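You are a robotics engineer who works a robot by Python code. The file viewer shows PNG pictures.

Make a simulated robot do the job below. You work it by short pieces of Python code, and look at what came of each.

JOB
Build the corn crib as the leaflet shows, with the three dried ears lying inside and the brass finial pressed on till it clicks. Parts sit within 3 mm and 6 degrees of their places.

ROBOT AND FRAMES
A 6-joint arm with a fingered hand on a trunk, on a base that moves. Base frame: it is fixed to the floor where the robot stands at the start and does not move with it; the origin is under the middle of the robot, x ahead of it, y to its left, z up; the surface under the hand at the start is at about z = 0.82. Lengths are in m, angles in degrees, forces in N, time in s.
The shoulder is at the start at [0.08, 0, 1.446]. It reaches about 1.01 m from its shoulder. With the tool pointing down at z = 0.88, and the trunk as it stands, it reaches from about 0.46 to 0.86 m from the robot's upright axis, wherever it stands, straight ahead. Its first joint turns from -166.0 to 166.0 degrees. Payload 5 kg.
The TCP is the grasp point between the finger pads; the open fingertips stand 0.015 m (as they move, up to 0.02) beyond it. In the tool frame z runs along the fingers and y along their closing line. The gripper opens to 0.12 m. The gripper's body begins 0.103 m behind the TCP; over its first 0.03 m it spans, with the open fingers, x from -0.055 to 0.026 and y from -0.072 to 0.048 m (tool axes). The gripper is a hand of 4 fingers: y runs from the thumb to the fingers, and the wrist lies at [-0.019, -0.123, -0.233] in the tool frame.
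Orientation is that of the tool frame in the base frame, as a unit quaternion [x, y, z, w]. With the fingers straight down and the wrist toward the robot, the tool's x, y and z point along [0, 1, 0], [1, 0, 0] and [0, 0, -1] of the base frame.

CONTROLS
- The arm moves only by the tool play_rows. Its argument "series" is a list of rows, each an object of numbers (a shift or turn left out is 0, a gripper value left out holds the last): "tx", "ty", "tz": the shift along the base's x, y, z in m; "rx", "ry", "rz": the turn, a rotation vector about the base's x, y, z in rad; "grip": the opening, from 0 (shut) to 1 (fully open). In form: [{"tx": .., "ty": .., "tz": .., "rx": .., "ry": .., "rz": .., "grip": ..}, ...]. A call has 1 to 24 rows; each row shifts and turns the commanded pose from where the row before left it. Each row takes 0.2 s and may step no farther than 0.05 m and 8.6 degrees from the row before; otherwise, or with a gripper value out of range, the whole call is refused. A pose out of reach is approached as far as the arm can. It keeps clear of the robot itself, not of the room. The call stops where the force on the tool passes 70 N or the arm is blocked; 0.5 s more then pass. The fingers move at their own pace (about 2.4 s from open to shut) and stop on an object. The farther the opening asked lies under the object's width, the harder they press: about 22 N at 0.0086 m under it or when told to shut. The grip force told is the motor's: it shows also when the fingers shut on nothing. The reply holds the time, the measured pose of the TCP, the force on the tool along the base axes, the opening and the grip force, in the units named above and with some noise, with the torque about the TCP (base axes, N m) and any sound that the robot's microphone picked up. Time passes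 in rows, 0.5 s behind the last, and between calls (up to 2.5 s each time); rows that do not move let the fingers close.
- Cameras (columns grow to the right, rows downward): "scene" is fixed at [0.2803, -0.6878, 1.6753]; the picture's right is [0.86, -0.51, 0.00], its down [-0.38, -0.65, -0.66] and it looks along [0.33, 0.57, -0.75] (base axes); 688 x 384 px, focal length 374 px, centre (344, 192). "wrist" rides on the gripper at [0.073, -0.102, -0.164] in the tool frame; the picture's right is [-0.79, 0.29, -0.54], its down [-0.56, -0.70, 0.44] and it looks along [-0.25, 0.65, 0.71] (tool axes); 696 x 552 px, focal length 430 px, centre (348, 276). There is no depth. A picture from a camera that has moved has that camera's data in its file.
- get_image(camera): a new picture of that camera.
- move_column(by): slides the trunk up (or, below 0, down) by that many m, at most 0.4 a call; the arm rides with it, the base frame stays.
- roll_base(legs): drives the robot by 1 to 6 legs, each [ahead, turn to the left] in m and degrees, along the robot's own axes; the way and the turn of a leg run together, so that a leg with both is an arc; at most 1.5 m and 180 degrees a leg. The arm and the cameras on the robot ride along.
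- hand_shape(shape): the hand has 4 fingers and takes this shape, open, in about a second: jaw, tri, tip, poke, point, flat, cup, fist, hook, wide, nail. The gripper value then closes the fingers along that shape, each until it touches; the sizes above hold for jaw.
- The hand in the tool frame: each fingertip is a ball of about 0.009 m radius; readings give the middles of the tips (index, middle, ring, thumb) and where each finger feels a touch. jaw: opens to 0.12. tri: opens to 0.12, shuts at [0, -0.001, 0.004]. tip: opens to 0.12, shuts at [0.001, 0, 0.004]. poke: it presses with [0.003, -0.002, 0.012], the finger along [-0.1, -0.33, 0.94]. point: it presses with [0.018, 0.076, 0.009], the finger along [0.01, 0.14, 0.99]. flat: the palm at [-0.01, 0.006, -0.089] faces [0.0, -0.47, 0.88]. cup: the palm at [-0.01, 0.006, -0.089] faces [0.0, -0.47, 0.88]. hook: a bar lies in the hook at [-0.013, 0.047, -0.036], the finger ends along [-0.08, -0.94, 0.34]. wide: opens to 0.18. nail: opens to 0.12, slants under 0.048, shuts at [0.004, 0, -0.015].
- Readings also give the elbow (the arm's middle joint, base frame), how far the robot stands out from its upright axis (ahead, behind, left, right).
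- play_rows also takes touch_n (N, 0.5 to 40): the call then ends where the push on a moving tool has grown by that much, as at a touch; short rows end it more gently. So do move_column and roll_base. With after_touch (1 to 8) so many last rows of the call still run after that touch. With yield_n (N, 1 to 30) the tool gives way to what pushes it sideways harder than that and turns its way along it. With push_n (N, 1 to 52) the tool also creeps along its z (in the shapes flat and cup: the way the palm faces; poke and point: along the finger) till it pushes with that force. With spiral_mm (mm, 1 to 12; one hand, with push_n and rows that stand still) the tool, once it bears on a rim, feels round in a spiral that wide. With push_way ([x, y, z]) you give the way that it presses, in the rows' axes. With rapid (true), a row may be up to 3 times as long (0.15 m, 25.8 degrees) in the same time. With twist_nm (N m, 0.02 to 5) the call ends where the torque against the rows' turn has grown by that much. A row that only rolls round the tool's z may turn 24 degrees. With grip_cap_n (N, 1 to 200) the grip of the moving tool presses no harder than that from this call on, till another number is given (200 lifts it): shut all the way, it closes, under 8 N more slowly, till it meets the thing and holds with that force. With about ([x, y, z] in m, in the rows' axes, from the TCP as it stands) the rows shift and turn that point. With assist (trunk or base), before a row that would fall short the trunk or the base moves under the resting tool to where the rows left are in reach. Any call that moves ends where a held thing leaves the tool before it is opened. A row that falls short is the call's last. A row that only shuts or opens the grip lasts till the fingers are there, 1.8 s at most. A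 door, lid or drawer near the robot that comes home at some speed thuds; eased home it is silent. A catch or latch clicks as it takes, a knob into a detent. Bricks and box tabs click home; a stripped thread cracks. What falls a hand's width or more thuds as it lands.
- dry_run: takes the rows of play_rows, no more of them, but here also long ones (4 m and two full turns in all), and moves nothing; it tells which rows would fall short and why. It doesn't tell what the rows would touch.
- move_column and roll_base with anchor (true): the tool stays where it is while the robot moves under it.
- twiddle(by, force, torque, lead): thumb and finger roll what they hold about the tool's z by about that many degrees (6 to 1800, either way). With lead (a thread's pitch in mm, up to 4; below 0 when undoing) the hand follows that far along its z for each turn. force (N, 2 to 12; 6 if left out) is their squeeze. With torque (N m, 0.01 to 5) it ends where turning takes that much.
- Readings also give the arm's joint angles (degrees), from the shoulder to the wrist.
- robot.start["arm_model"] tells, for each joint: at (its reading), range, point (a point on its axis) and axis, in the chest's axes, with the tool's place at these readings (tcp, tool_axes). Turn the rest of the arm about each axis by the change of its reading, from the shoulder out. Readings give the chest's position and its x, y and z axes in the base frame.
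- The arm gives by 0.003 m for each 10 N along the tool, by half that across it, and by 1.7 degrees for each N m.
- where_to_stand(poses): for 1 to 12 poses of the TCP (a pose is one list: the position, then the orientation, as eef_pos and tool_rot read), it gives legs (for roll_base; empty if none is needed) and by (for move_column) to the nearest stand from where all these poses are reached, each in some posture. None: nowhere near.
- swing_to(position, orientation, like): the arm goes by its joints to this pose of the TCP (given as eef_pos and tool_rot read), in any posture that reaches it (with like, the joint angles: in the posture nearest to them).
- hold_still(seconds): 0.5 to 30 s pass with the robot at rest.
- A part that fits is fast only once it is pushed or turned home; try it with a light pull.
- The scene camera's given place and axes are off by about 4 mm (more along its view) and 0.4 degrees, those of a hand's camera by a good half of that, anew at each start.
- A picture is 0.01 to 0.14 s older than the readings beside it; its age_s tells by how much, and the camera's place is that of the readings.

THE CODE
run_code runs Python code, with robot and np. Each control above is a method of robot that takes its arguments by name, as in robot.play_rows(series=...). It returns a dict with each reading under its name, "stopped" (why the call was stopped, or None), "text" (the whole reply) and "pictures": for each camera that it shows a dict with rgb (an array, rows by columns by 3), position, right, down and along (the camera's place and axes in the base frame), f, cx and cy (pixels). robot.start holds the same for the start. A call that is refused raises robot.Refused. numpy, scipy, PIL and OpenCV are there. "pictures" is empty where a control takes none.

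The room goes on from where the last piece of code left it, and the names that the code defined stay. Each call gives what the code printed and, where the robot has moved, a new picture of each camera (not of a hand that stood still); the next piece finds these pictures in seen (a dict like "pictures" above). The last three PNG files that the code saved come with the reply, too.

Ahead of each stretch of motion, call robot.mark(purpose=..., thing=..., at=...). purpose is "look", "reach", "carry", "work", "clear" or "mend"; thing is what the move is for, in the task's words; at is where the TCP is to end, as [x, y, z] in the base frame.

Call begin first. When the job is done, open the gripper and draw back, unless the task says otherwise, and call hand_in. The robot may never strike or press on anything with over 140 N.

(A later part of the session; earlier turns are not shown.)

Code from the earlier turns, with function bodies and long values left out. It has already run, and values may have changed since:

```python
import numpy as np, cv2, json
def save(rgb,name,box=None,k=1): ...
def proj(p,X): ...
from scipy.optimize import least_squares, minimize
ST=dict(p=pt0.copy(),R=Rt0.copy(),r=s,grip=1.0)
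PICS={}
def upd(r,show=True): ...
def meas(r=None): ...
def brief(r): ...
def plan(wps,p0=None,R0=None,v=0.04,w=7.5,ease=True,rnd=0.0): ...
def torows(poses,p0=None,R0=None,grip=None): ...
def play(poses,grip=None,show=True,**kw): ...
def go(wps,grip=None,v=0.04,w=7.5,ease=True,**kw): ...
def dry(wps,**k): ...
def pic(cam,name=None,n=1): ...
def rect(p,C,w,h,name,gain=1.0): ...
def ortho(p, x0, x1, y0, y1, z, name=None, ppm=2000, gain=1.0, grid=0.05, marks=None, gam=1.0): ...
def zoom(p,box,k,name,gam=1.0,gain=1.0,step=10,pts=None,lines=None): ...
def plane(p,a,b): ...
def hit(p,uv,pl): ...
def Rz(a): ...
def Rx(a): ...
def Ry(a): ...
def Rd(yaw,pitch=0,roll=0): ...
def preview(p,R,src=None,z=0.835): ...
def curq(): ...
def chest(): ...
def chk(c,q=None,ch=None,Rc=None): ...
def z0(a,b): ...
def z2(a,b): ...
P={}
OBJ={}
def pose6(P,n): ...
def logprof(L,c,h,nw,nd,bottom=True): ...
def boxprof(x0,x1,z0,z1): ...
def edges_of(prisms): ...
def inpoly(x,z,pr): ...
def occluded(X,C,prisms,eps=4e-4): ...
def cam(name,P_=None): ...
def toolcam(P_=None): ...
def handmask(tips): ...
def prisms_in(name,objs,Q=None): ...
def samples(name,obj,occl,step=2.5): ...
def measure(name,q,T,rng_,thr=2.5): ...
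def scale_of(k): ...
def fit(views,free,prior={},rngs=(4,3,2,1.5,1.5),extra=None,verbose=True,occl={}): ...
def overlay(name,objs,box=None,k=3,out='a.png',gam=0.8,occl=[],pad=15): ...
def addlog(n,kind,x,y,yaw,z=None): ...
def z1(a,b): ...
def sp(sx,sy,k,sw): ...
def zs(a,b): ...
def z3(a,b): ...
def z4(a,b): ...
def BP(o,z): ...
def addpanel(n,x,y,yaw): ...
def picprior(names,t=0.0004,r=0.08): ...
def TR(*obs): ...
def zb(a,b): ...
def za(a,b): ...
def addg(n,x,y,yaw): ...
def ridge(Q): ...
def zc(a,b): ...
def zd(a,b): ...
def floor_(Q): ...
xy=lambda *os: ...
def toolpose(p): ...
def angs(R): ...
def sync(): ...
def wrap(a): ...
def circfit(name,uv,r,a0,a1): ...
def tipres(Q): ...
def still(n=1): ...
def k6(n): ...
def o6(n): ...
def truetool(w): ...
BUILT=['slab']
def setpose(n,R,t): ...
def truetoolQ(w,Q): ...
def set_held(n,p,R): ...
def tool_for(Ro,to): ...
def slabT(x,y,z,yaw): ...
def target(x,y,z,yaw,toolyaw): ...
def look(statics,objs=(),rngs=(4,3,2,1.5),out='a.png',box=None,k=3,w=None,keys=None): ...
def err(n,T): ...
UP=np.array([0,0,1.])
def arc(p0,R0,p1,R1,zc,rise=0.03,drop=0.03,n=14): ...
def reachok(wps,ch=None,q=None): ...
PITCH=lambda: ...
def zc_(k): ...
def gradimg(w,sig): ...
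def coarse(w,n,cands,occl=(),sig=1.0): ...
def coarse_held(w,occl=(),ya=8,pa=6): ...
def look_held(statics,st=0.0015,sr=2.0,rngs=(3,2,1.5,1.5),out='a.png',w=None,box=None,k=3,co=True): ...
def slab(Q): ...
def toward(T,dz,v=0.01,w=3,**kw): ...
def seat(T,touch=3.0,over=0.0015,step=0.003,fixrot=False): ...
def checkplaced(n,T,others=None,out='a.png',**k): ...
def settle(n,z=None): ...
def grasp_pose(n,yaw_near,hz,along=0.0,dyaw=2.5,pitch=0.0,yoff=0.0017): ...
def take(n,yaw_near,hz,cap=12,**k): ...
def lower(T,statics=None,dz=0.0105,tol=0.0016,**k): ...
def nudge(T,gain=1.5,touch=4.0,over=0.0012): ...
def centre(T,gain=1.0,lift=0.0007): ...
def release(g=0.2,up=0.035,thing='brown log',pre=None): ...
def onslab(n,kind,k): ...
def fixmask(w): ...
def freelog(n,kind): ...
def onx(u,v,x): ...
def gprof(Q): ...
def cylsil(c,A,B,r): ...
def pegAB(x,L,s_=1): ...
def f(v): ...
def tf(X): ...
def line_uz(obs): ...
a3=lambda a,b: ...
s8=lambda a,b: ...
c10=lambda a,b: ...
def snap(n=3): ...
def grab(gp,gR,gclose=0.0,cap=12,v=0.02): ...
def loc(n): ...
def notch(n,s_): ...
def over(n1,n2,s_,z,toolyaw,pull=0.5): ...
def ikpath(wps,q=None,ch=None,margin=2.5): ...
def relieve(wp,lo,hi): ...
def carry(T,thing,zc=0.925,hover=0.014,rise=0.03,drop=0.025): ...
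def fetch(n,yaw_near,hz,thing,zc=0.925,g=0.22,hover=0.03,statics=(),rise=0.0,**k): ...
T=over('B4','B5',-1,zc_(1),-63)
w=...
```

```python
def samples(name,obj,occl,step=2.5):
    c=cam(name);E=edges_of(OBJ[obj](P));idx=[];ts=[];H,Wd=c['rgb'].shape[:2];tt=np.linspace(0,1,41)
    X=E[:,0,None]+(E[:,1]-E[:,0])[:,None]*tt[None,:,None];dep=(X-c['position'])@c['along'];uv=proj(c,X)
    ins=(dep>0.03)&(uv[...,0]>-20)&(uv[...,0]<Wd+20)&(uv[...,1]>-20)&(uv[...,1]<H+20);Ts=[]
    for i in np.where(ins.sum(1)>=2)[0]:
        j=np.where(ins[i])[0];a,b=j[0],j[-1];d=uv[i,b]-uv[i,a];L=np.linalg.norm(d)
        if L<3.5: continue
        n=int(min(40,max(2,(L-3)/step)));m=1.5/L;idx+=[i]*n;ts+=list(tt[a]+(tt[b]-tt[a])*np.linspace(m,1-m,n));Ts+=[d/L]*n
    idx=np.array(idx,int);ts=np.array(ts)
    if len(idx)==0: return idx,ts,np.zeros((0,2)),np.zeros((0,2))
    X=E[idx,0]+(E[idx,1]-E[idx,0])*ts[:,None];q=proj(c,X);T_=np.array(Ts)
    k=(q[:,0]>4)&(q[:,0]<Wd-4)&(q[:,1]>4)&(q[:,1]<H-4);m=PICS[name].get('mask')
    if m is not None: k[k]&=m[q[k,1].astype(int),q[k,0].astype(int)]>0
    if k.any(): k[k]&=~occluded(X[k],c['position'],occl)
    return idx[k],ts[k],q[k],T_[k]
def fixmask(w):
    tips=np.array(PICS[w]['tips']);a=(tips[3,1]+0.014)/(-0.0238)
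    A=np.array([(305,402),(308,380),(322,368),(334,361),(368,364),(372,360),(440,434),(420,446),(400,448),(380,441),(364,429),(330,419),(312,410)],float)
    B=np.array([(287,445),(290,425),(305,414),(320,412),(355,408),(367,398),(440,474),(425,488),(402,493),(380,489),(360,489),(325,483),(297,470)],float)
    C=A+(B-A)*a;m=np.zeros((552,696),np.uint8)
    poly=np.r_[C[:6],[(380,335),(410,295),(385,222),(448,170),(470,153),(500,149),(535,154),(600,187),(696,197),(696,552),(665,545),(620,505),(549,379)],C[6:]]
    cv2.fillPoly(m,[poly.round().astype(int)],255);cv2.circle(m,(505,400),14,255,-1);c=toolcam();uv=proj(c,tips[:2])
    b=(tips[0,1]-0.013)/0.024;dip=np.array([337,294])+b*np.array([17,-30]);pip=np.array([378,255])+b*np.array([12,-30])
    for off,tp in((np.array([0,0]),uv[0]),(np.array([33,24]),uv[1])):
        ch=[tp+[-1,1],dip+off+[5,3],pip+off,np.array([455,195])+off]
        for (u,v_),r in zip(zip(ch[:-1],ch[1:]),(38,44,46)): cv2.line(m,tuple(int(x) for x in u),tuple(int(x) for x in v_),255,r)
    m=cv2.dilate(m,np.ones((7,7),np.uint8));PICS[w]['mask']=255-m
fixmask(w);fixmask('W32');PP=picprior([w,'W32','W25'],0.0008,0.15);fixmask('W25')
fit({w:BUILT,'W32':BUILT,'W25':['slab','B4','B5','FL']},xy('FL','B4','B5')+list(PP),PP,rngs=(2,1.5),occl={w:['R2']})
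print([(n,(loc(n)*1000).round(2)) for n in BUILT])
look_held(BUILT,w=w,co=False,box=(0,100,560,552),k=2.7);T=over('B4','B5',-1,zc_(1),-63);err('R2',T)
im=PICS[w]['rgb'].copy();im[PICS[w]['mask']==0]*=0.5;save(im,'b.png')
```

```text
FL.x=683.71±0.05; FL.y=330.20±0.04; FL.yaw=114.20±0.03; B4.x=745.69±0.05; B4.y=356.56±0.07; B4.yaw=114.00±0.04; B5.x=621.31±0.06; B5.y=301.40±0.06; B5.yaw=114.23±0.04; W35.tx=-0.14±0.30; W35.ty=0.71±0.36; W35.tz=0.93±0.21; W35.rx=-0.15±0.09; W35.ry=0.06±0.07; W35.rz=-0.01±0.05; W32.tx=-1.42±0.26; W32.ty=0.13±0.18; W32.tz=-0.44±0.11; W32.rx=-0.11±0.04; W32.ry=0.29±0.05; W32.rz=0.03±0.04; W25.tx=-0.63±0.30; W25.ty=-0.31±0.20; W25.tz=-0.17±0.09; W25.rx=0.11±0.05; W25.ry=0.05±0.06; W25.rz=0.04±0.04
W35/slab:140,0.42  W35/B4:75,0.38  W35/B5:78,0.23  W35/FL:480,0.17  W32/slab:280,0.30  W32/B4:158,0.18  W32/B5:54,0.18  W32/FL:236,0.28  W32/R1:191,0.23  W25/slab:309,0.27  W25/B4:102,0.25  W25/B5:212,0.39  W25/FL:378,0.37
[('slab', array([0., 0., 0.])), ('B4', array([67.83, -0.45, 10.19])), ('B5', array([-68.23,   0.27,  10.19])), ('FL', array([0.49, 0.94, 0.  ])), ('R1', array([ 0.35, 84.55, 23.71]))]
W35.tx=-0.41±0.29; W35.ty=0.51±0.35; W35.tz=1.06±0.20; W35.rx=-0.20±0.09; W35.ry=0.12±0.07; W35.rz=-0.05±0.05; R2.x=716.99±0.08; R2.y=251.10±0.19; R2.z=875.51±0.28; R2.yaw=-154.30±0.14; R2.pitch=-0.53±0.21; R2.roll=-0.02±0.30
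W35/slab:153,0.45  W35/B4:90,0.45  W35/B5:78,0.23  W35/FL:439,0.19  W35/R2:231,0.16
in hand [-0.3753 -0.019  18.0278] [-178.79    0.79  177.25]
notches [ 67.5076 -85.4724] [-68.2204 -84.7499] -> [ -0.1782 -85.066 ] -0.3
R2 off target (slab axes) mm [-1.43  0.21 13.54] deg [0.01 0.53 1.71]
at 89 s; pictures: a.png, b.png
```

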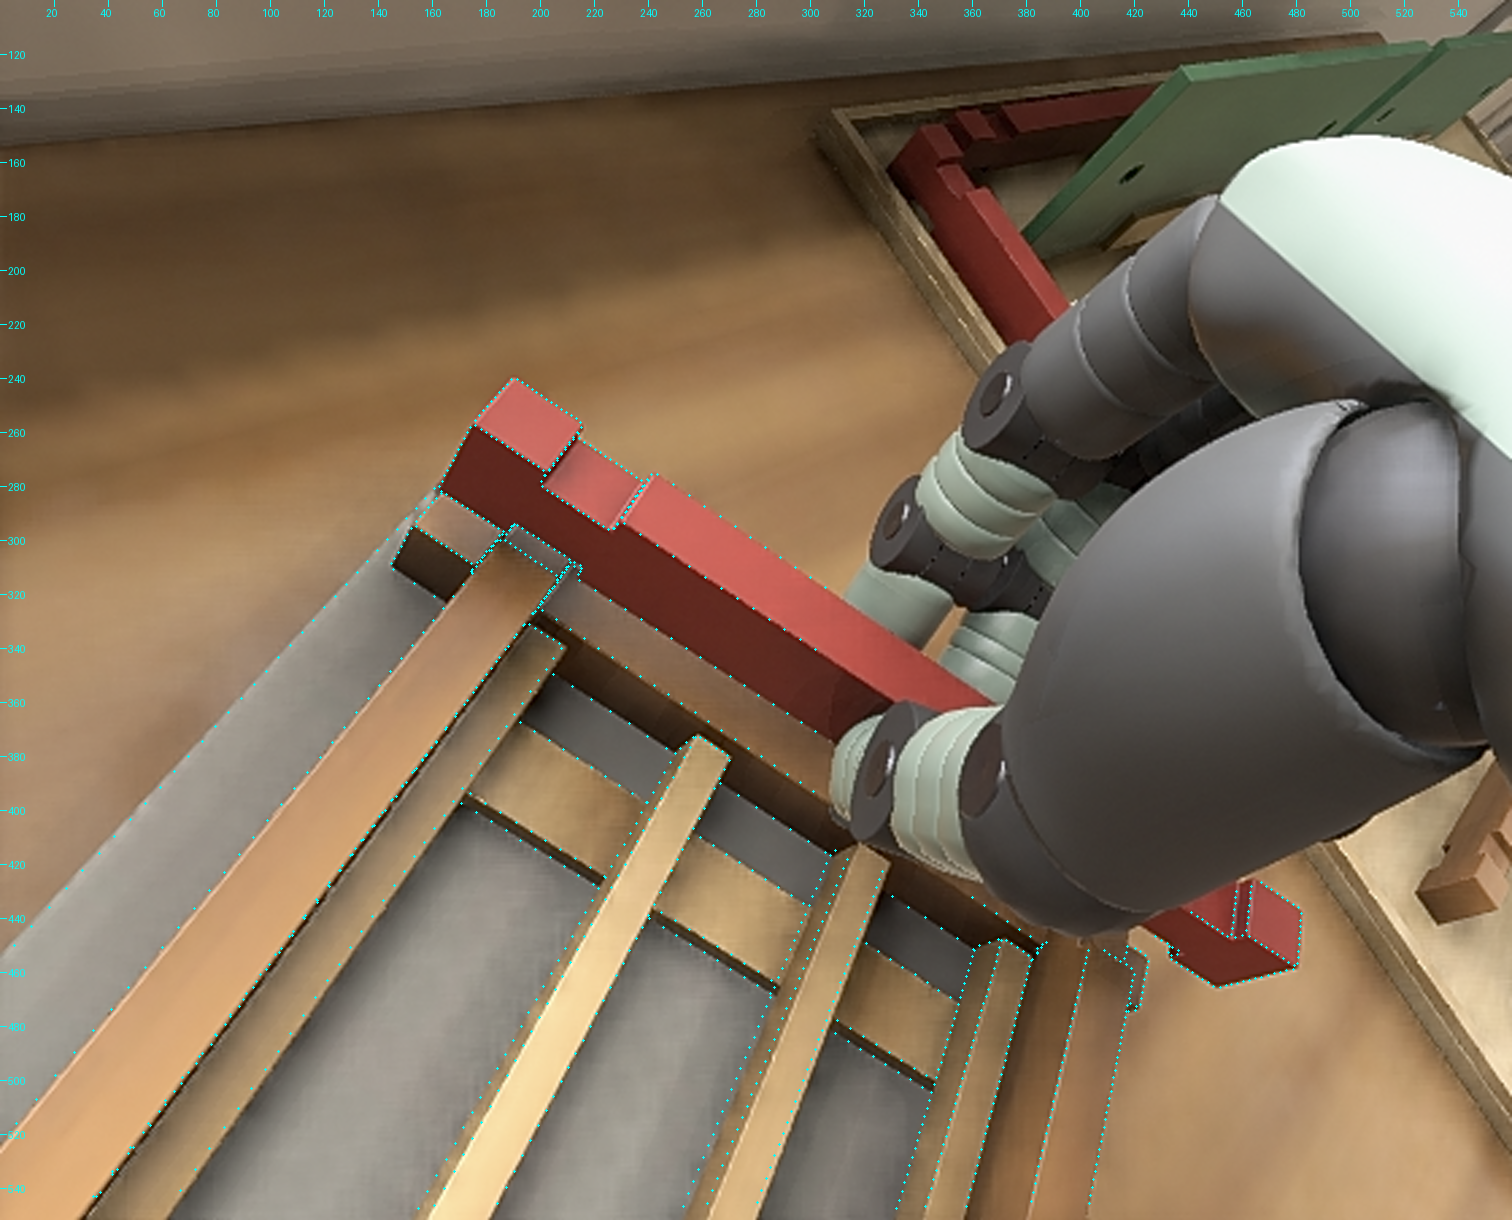

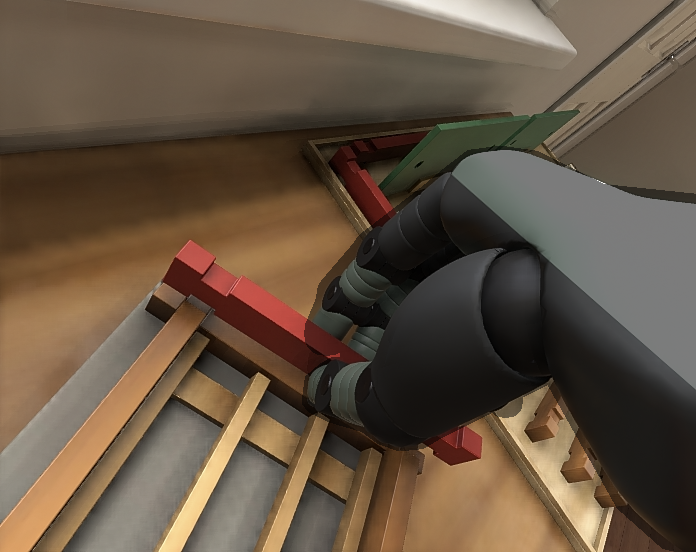

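```python
def ends(n,T):
    R,t=pose6(P,n);c=P['cR'] if n[0] in 'RG' and n!='RG' else P['cB'];Rs=pose6(P,'slab')[0]
    o=[((t+s_*c*R[:,0])-(T[1]+s_*c*T[0][:,0]))@Rs*1000 for s_ in(1,-1)];print('ends',o[0].round(1),o[1].round(1));return np.array(o)
w=lower(T);e=ends('R2',T)
```

```text
t=89.6 p=[0.7187, 0.2506, 0.8909] F=[-1.1, 0.7, -0.5] T=[-0.04, 0.0, 0.02] w=0.0075 gf=12.3 q=[-36.5, 35.4, 0.0, 58.1, -39.4, -99.2, 97.0] stop=None | touch: [[0.0114, 0.0075, 0.0047], [-0.0111, 0.0055, 0.0043], -, [-0.0005, -0.0054, 0.0041]] ; joints allow a turn about the tool's z of: [30.0, -190.0]
W36 [0.7184 0.2522 0.8914] [-64.83  -2.51   0.78]
coarse (np.float64(0.0), np.float64(0.0), 0, 0) 9.59
in hand [-0.3753 -0.019  18.0278] [-178.79    0.79  177.25]
W36.tx=-0.44±0.29; W36.ty=0.33±0.35; W36.tz=0.88±0.21; W36.rx=-0.20±0.09; W36.ry=0.06±0.07; W36.rz=0.05±0.05; R2.x=717.95±0.08; R2.y=251.51±0.19; R2.z=872.23±0.29; R2.yaw=-156.21±0.14; R2.pitch=-0.04±0.21; R2.roll=-0.35±0.29
W36/slab:125,0.48  W36/B4:91,0.32  W36/B5:72,0.21  W36/FL:373,0.20  W36/R2:231,0.15
in hand [-0.3763 -0.0195 18.0144] [-178.79    0.81  177.27]
R2 off target (slab axes) mm [-0.38  0.19 10.26] deg [ 0.35  0.04 -0.2 ]
t=91.0 p=[0.7206, 0.2526, 0.8795] F=[0.9, -0.4, 2.0] T=[-0.01, 0.0, 0.02] w=0.0075 gf=11.7 q=[-36.4, 35.8, 0.0, 55.4, -39.2, -97.4, 98.4] stop=None | touch: [[0.0111, 0.0064, 0.0052], [-0.0107, 0.0058, 0.004], -, [-0.0005, -0.005, 0.0037]] ; joints allow a turn about the tool's z of: [20.0, -190.0]
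W37 [0.7199 0.2528 0.8801] [-64.75  -2.57   0.75]
coarse (np.float64(0.0), np.float64(0.0), 0, 0) 8.7
in hand [-0.3763 -0.0195 18.0144] [-178.79    0.81  177.27]
W37.tx=-0.06±0.26; W37.ty=0.93±0.33; W37.tz=1.31±0.19; W37.rx=-0.14±0.09; W37.ry=0.10±0.07; W37.rz=0.10±0.05; R2.x=718.85±0.09; R2.y=251.52±0.21; R2.z=860.87±0.29; R2.yaw=-156.23±0.15; R2.pitch=-0.27±0.22; R2.roll=-0.21±0.35
W37/slab:99,0.30  W37/B4:98,0.53  W37/B5:69,0.58  W37/FL:356,0.19  W37/R2:207,0.17
in hand [-0.4292 -0.0124 17.8182] [-178.73    1.04  177.27]
R2 off target (slab axes) mm [ 0.44 -0.17 -1.1 ] deg [ 0.21  0.27 -0.23]
ends [ 0.4  0.1 -0.8] [ 0.4 -0.4 -1.4]
at 91 s; pictures: scene, wrist, b.png, a.png
```

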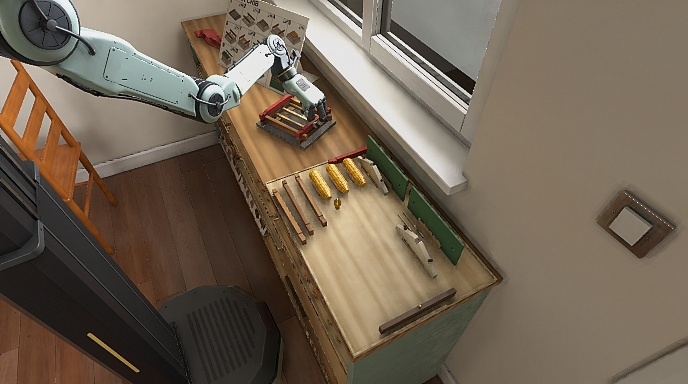

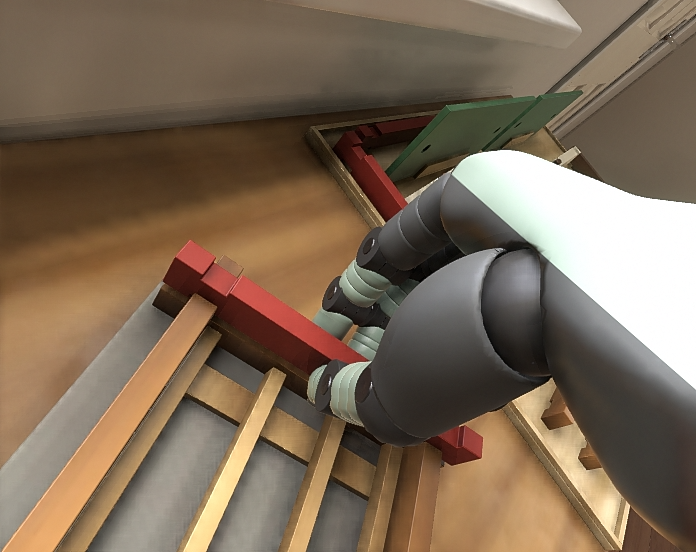

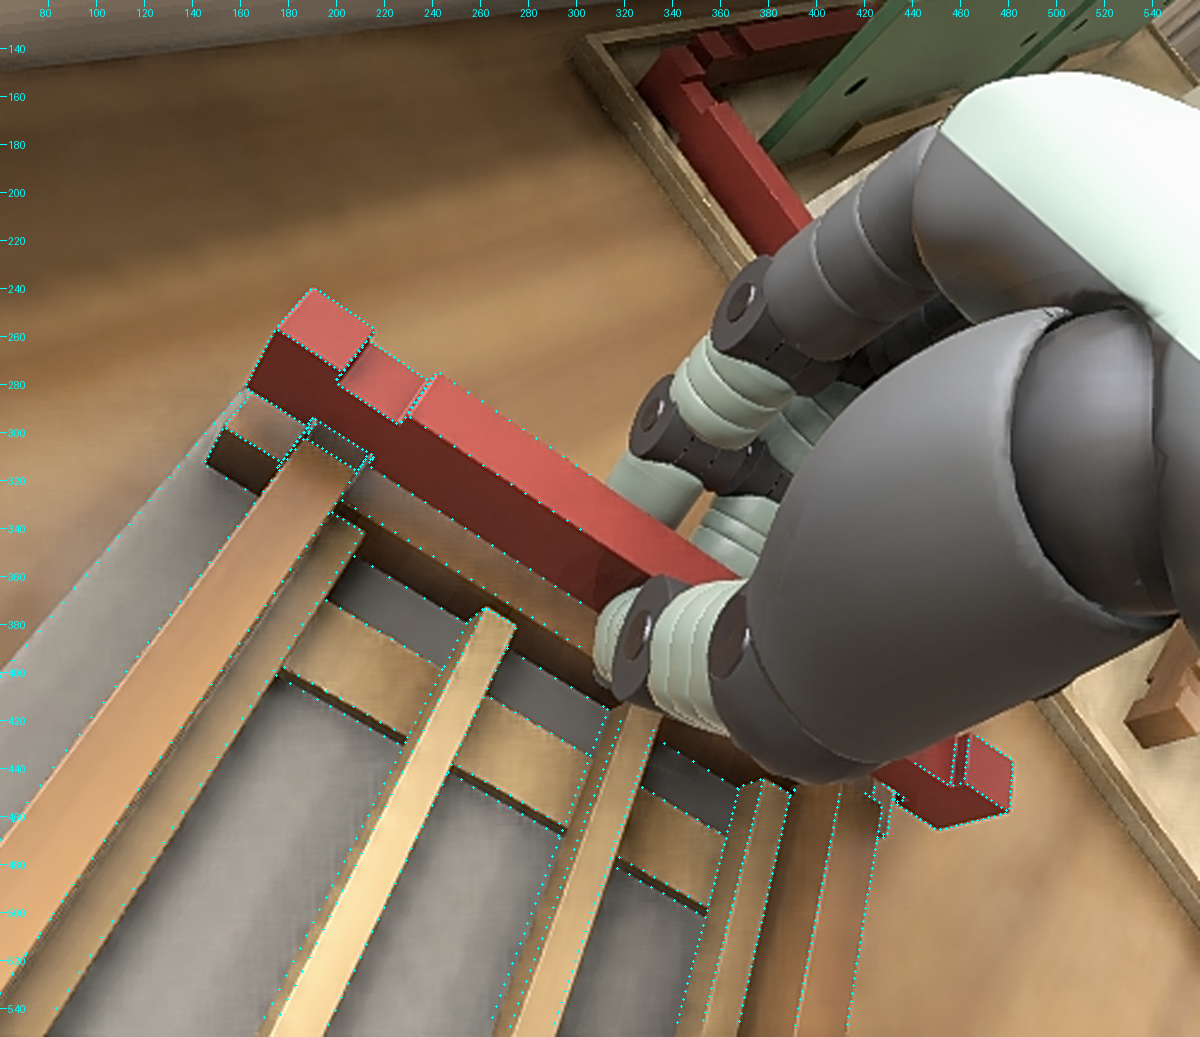

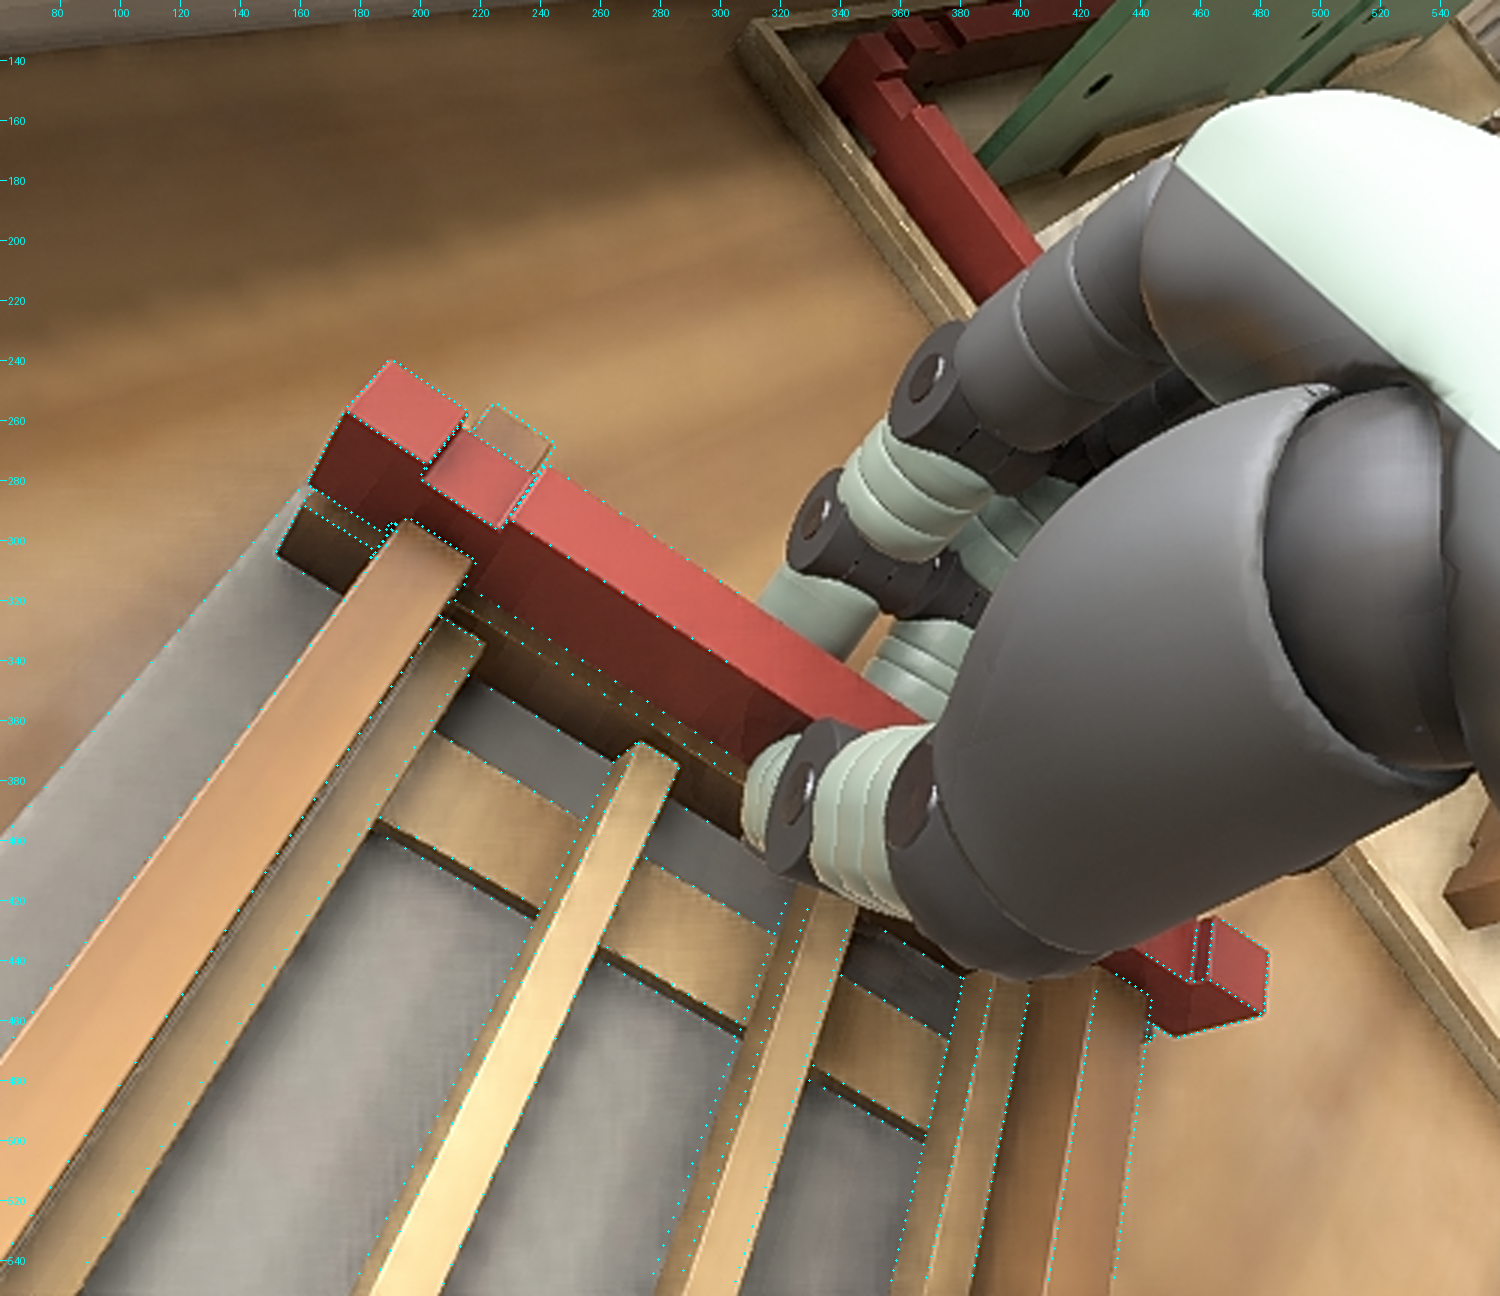

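```python
release(thing='red log',up=0.03);w=checkplaced('R2',T,out=None);settle('R2',T[1][2])
def yellow(name):
    a=np.clip(PICS[name]['rgb'],0,255).astype('uint8');h=cv2.cvtColor(a,cv2.COLOR_RGB2HSV)
    m=((h[...,1]>140)&(h[...,0]>15)&(h[...,0]<32)&(h[...,2]>70)).astype('uint8');m=cv2.morphologyEx(m,cv2.MORPH_CLOSE,np.ones((3,3)))
    cs,_=cv2.findContours(m,cv2.RETR_EXTERNAL,cv2.CHAIN_APPROX_NONE);return [c[:,0]+0.5 for c in cs if len(c)>30]
# ear: surface of revolution, axis from the butt (s=-L/2) to the tip
ES=np.array([-0.5,-0.47,-0.41,-0.3,0,0.25,0.4,0.5])
P.update(eL=0.125,ez=0.0185);ER0=[0.006,0.0115,0.0155,0.0175,0.0175,0.0165,0.0125,0.007]
for i,r_ in enumerate(ER0): P['er%d'%i]=r_
for n,x,y in(('E1',0.612,0.008),('E2',0.667,0.004),('E3',0.724,0.0)): P.update({n+'.x':x,n+'.y':y,n+'.yaw':-93.})
def earpts(Q,n):
    R,t=pose6({**Q,n+'.z':Q.get(n+'.z',Q['tray']+Q['ez'])},n);an=np.linspace(0,2*np.pi,48,endpoint=False)
    return np.concatenate([np.c_[np.full(48,s_*Q['eL']),Q['er%d'%i]*np.cos(an),Q['er%d'%i]*np.sin(an)] for i,s_ in enumerate(ES)])@R.T+t
def earhull(Q,n,v): return cv2.convexHull(proj(cam(v,Q),earpts(Q,n)).astype('float32'))[:,0].astype(float)
def sdist(H,q):
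    e=np.roll(H,-1,0)-H;L=np.linalg.norm(e,axis=1);k=L>1e-6;nn=np.c_[e[k,1],-e[k,0]]/L[k,None]
    if ((H.mean(0)-H[k])*nn).sum(1).mean()>0: nn=-nn
    return ((q[:,None]-H[k][None])*nn[None]).sum(-1).max(1)
def earfit(views,ears,free,prior={},gates=(8,4,2.5)):
    C={}
    for v in views:
        q=np.concatenate(yellow(v));H_,W_=PICS[v]['rgb'].shape[:2];k=(q[:,0]>2)&(q[:,0]<W_-2)&(q[:,1]>2)&(q[:,1]<H_-2)
        if PICS[v].get('mask') is not None: k&=PICS[v]['mask'][q[:,1].astype(int),q[:,0].astype(int)]>0
        C[v]=q[k]
    scl=np.array([scale_of(k) for k in free])
    for gte in gates:
        D=[(v,n,C[v][abs(sdist(earhull(P,n,v),C[v]))<(gte if v[0]=='W' else min(gte,3))]) for v in views for n in ears];D=[d for d in D if len(d[2])>8]
        def f(x):
            Q=dict(P);Q.update(zip(free,x*scl));return np.r_[np.concatenate([sdist(earhull(Q,n,v),q)+0.5 for v,n,q in D]),[(Q[k]-a)/b for k,(a,b) in prior.items()]]
        r=least_squares(f,np.array([P[k] for k in free])/scl,loss='soft_l1',f_scale=0.6,diff_step=None,jac=lambda x:np.stack([(f(x+0.05*e)-f(x-0.05*e))/0.1 for e in np.eye(len(x))],1),max_nfev=15);P.update(zip(free,(r.x*scl).tolist()))
    print({k:round(P[k],4) for k in free},[(v,n,len(q)) for v,n,q in D],np.median(abs(r.fun)).round(2))
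def earshow(v,ears,out,k=4,pad=20):
    Hs=[earhull(P,n,v) for n in ears];a=np.concatenate(Hs);zoom(PICS[v],(*(a.min(0)-pad),*(a.max(0)+pad)),k,out,lines=[(H[i-1],H[i]) for H in Hs for i in range(len(H))],step=20)
EARS=['E1','E2','E3'];EV=['S1','W0','W3','W4','W26','W27']
earfit(EV,EARS,xy(*EARS));earfit(EV,EARS,xy(*EARS)+['eL','ez']+['er%d'%i for i in range(8)],{'er%d'%i:(r_,0.003) for i,r_ in enumerate(ER0)})
earshow('W3',['E2','E3'],'a.png',6);earshow('S1',EARS,'b.png',12,8);earshow('W0',['E2','E3'],'c.png',6)
```

```text
t=93.4 p=[0.7202, 0.2517, 0.9088] F=[0.8, 0.4, 0.4] T=[0.01, 0.01, 0.01] w=0.025 gf=0.0 q=[-36.4, 35.3, 0.0, 61.1, -39.7, -101.4, 95.0] stop=None | joints allow a turn about the tool's z of: [30.0, -200.0]
W38 [0.7201 0.2524 0.9091] [-64.81  -2.58   0.81]
W38.tx=0.52±0.34; W38.ty=1.38±0.38; W38.tz=1.09±0.24; W38.rx=-0.11±0.09; W38.ry=-0.01±0.08; W38.rz=-0.01±0.06; R2.x=718.46±0.09; R2.y=251.75±0.27; R2.z=861.38±0.45; R2.yaw=-155.81±0.17; R2.pitch=0.45±0.31; R2.roll=-0.16±0.31
W38/slab:92,0.32  W38/B4:97,0.58  W38/B5:62,0.93  W38/FL:374,0.20  W38/R2:184,0.13
R2 off target (slab axes) mm [ 0.18  0.2  -0.59] deg [ 0.16 -0.45  0.2 ]
{'E1.x': 0.6096, 'E1.y': 0.0023, 'E1.yaw': -92.5239, 'E2.x': 0.6705, 'E2.y': 0.0056, 'E2.yaw': -93.0188, 'E3.x': 0.7285, 'E3.y': 0.0023, 'E3.yaw': -93.4389} [('S1', 'E1', 68), ('S1', 'E2', 74), ('S1', 'E3', 69), ('W0', 'E2', 110), ('W0', 'E3', 156), ('W3', 'E2', 73), ('W3', 'E3', 168), ('W4', 'E2', 104), ('W4', 'E3', 124), ('W26', 'E2', 38), ('W26', 'E3', 161), ('W27', 'E2', 48), ('W27', 'E3', 206)] 0.86
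{'E1.x': 0.6104, 'E1.y': 0.0036, 'E1.yaw': -93.3224, 'E2.x': 0.6696, 'E2.y': 0.0032, 'E2.yaw': -93.4652, 'E3.x': 0.728, 'E3.y': 0.0003, 'E3.yaw': -93.2708, 'eL': 0.1198, 'ez': 0.0176, 'er0': 0.0104, 'er1': 0.0115, 'er2': 0.018, 'er3': 0.0181, 'er4': 0.0175, 'er5': 0.018, 'er6': 0.0127, 'er7': 0.0083} [('S1', 'E1', 68), ('S1', 'E2', 74), ('S1', 'E3', 70), ('W0', 'E2', 112), ('W0', 'E3', 156), ('W3', 'E2', 72), ('W3', 'E3', 185), ('W4', 'E2', 124), ('W4', 'E3', 170), ('W26', 'E2', 38), ('W26', 'E3', 164), ('W27', 'E2', 48), ('W27', 'E3', 217)] 0.51
at 93 s; pictures: scene, wrist, a.png, b.png, c.png
```

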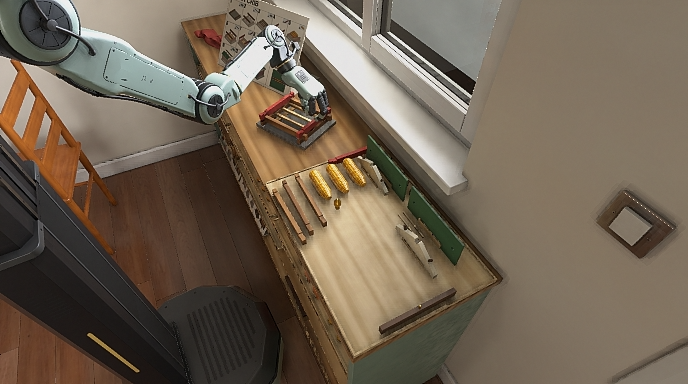

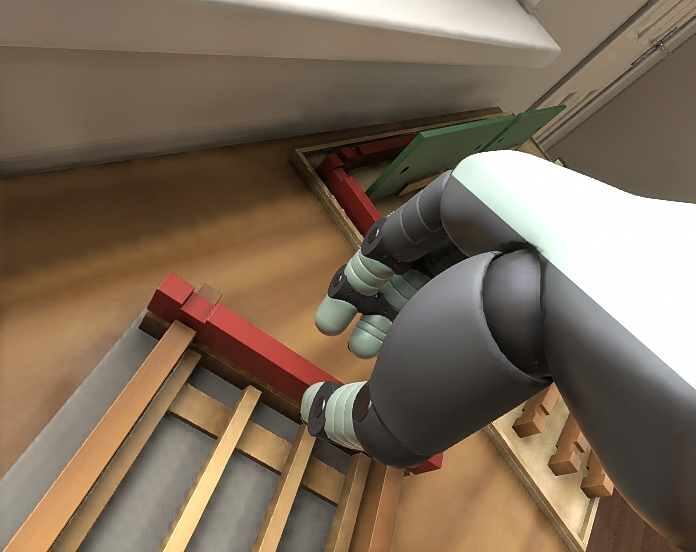

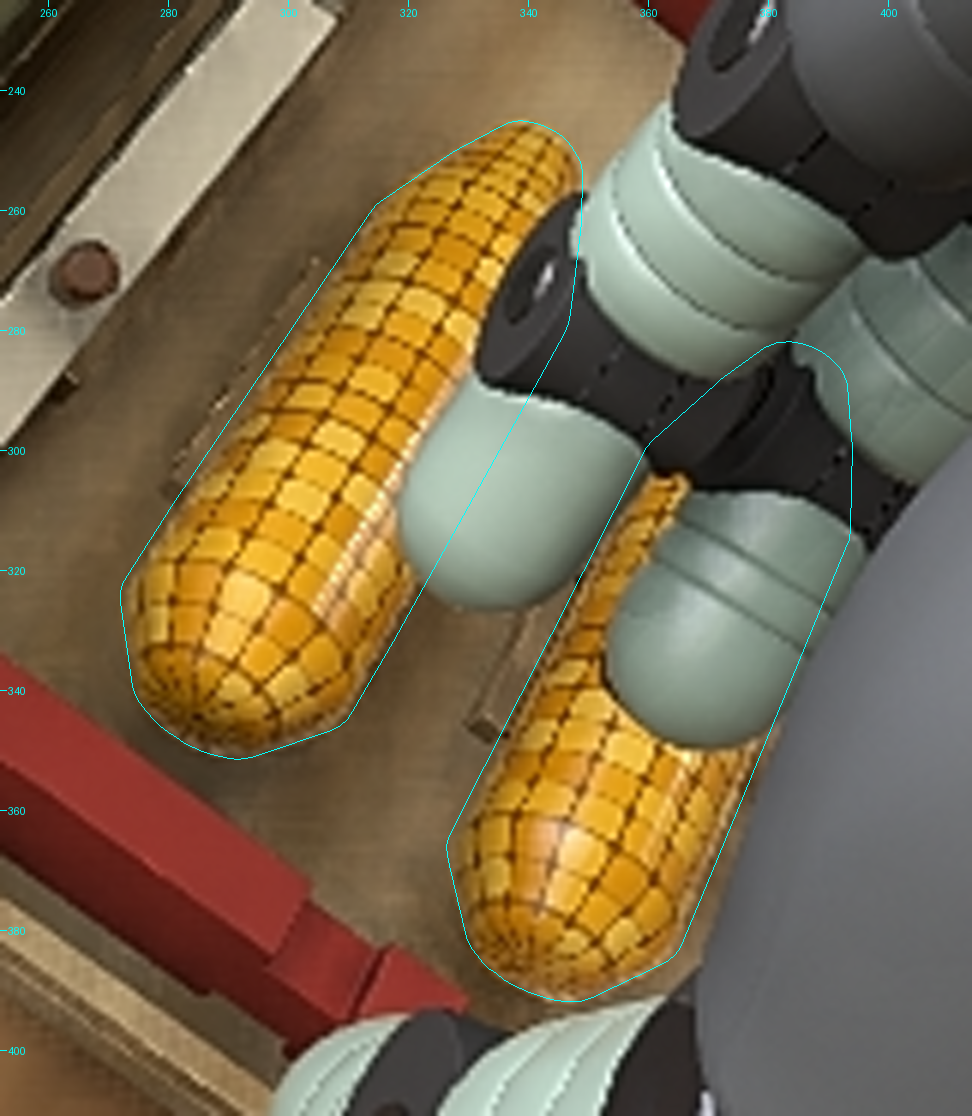

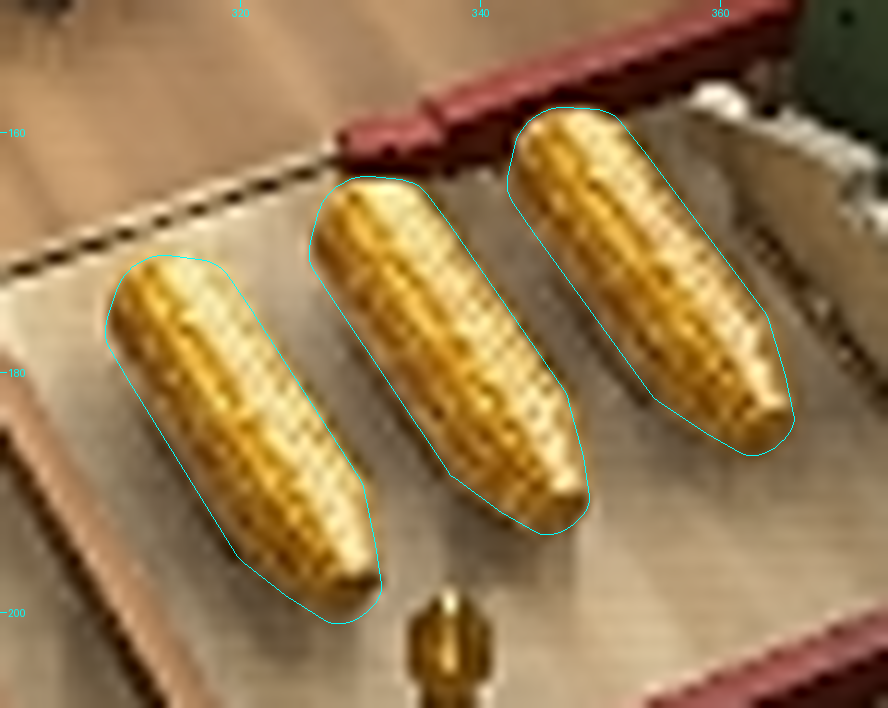

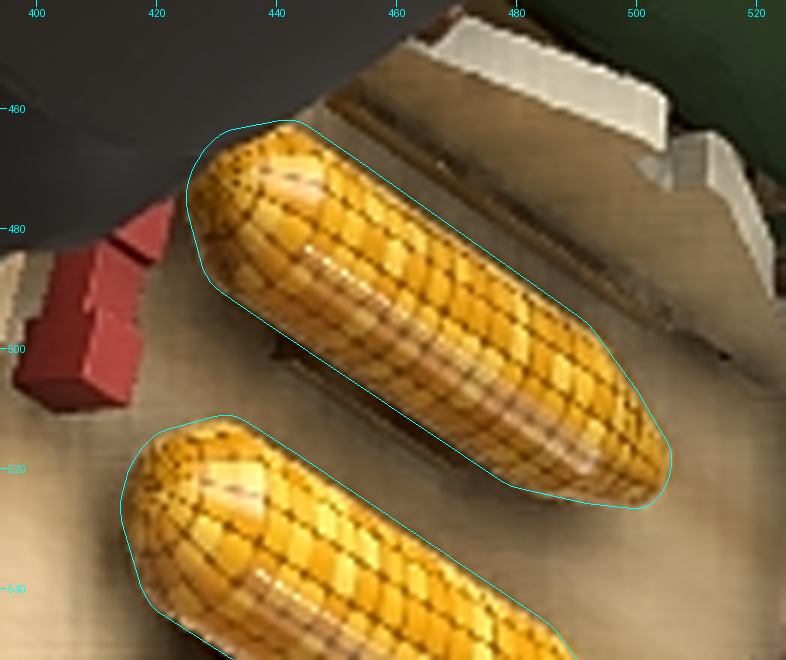

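```python
for i in range(8): P['er%d'%i]-=0.0008
P['ez']=0.0172
def chains(half):
    """finger and thumb joint chains (y,z,r) in mm in the tool frame, for tips at +-half"""
    a=(half-13.5)/24
    f=np.array([(12.8,4.8,9),(27,-4,9),(46,-26,10),(36,-80,13)])*(1-a)+a*np.array([(37,4.6,9),(45.4,-10.4,9),(60.6,-31,10),(36,-80,13)])
    t=np.array([(-14.4,3.7,9),(-24,-13.6,9.5),(-35,-48,13),(-27,-75,27)])*(1-a)+a*np.array([(-38,3,9),(-48,-18.3,9.5),(-50.5,-54.5,13),(-35,-78,27)])
    return f,t
def balls2(half,phi):
    o=[]
    for c in chains(half):
        o.append(np.concatenate([np.linspace(c[i],c[i+1],8) for i in range(3)]))
    b=np.concatenate(o);y,h=b[:,0]+0.6,4.2-b[:,1];s_,c_=np.sin(np.radians(phi)),np.cos(np.radians(phi))
    return np.c_[y*c_-h*s_,y*s_+h*c_,b[:,2]]
def clear2(B,boxes,circles):
    d=[(B[:,1]-B[:,2]).min()]
    for x0,x1,z1 in boxes: d.append((np.hypot(np.maximum(0,np.maximum(x0-B[:,0],B[:,0]-x1)),np.maximum(0,B[:,1]-z1))-B[:,2]).min())
    for x,z,r in circles: d.append((np.hypot(B[:,0]-x,B[:,1]-z)-r-B[:,2]).min())
    return min(d)
rails=[(-19,-15,5),(15,19,5)]
for nm,bx,ci in(('E1',rails+[(-55,-43,21.4)],[(59.2,17,17)]),('E2',rails,[(58.4,17,17)]),('E3',rails+[(42,54,46)],[])):
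    o=[]
    for phi in range(0,40,3):
        for up in(0,2,4,6):
            for half in(28,):
                for dx in(-2,-1,0,1):
                    B=balls2(half,phi)+[dx-up*np.sin(np.radians(phi)),17+up*np.cos(np.radians(phi)),0];o.append((round(clear2(B,bx,ci),1),phi,up,dx))
    print(nm,[max([x for x in o if x[2]==up]) for up in(0,2,4,6)])
walls=[(-74,-62.2,31.5),(62.2,74,31.5)]+[(c-4,c+4,15.4) for c in(-57,-19,19,57)]
def lowest(x,others,up=2.5):
    best=None
    for phi in range(-20,45,2):
        for z in np.arange(23.5,60,0.5):
            if min(clear2(balls2(h,phi)+[x-up*np.sin(np.radians(phi)),z+up*np.cos(np.radians(phi)),0],walls,[(c,23.4,17) for c in others]) for h in(25,28.5))>1.5:
                if best is None or z<best[0]: best=(z,phi)
                break
    return best[0]-23.4,best[1]
import itertools
for od in itertools.permutations((38,0,-38)): print(od,[tuple(np.round(lowest(x,od[:i]),1)) for i,x in enumerate(od)])
```

```text
E1 [(np.float64(0.4), 6, 0, 1), (np.float64(1.7), 6, 2, 1), (np.float64(2.7), 6, 4, 1), (np.float64(3.5), 6, 6, 1)]
E2 [(np.float64(3.9), 9, 0, -2), (np.float64(5.2), 9, 2, -2), (np.float64(6.9), 12, 4, -2), (np.float64(8.6), 12, 6, -2)]
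E3 [(np.float64(-0.9), 18, 0, -2), (np.float64(0.7), 21, 2, -1), (np.float64(2.5), 21, 4, -1), (np.float64(4.4), 21, 6, -2)]
(38, 0, -38) [(np.float64(8.1), np.float64(20.0)), (np.float64(11.1), np.float64(24.0)), (np.float64(20.1), np.float64(8.0))]
(38, -38, 0) [(np.float64(8.1), np.float64(20.0)), (np.float64(8.6), np.float64(-16.0)), (np.float64(23.6), np.float64(2.0))]
(0, 38, -38) [(np.float64(0.1), np.float64(2.0)), (np.float64(19.6), np.float64(-6.0)), (np.float64(20.1), np.float64(8.0))]
(0, -38, 38) [(np.float64(0.1), np.float64(2.0)), (np.float64(20.1), np.float64(8.0)), (np.float64(19.6), np.float64(-6.0))]
(-38, 38, 0) [(np.float64(8.6), np.float64(-18.0)), (np.float64(8.1), np.float64(20.0)), (np.float64(23.6), np.float64(2.0))]
(-38, 0, 38) [(np.float64(8.6), np.float64(-18.0)), (np.float64(11.6), np.float64(-20.0)), (np.float64(19.6), np.float64(-6.0))]
at 93 s; pictures: none, as the robot has not moved
```

```python
def ear_grasp(n,phi,up=0.004,dx=0.0,along=-0.005):
    yaw=P[n+'.yaw']+90;R=Rd(yaw+1.5,-phi);c=np.array([P[n+'.x'],P[n+'.y'],P['tray']+P['ez']]);Ro=Rz(P[n+'.yaw'])
    return c+Ro[:,0]*along+Rz(yaw)[:,0]*dx-R[:,2]*up-R@np.array([0,-0.0006,0.0042]),R
def ear_fetch(n,phi,statics,zc=0.925,**k):
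    gp,gR=ear_grasp(n,phi,**k);wp=relieve(arc(ST['p'],ST['R'],gp+UP*0.032,gR,zc,rise=0,drop=0.015),0,10)
    if wp is None or not reachok(wp+[(gp,gR)]): return
    robot.mark(purpose='reach',thing='dried ear',at=gp.tolist());go(wp,grip=0.335)
    w=look(statics,[],box=(0,0,560,552),k=2.2,out='b.png');earfit([w,'S1'],[n],xy(n),gates=(5,2.5));earshow(w,[n],'a.png');print(ST['r']['fingertips']);return w
w=ear_fetch('E1',6,['B3','B2','G1','P1','R3'],dx=0.001)
```

```text
ik err 0.0 qmin [ -36.   -9.   65.  -41. -102.    1.] qmax [  1.  34. 120.  -1. -59.  92.] end [  1.  -9. 112.  -1. -59.   1.]
t=96.0 p=[0.6128, 0.0111, 0.8852] F=[0.0, -0.1, 0.5] T=[-0.01, 0.0, 0.02] w=0.0389 gf=0.0 q=[1.1, -8.7, 0.0, 116.5, -0.3, -64.8, 0.7] stop=None | joints allow a turn about the tool's z of: [100.0, -110.0]
W39 [0.6125 0.0113 0.8857] [-1.71 -6.19  0.24]
W39.tx=-0.07±0.28; W39.ty=0.60±0.27; W39.tz=-0.02±0.15; W39.rx=-0.05±0.05; W39.ry=0.09±0.06; W39.rz=0.17±0.05
W39/B3:213,0.45  W39/B2:69,0.24  W39/G1:97,0.33  W39/P1:111,0.21  W39/R3:161,0.23
{'E1.x': 0.6117, 'E1.y': 0.006, 'E1.yaw': -92.909} [('W39', 'E1', 279), ('S1', 'E1', 68)] 0.44
[[0.0106, 0.0285, 0.0049], [-0.0113, 0.0284, 0.0044], [-0.0336, -0.0079, -0.0654], [-0.0004, -0.0304, 0.0031]]
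at 96 s; pictures: scene, wrist, b.png, a.png
```

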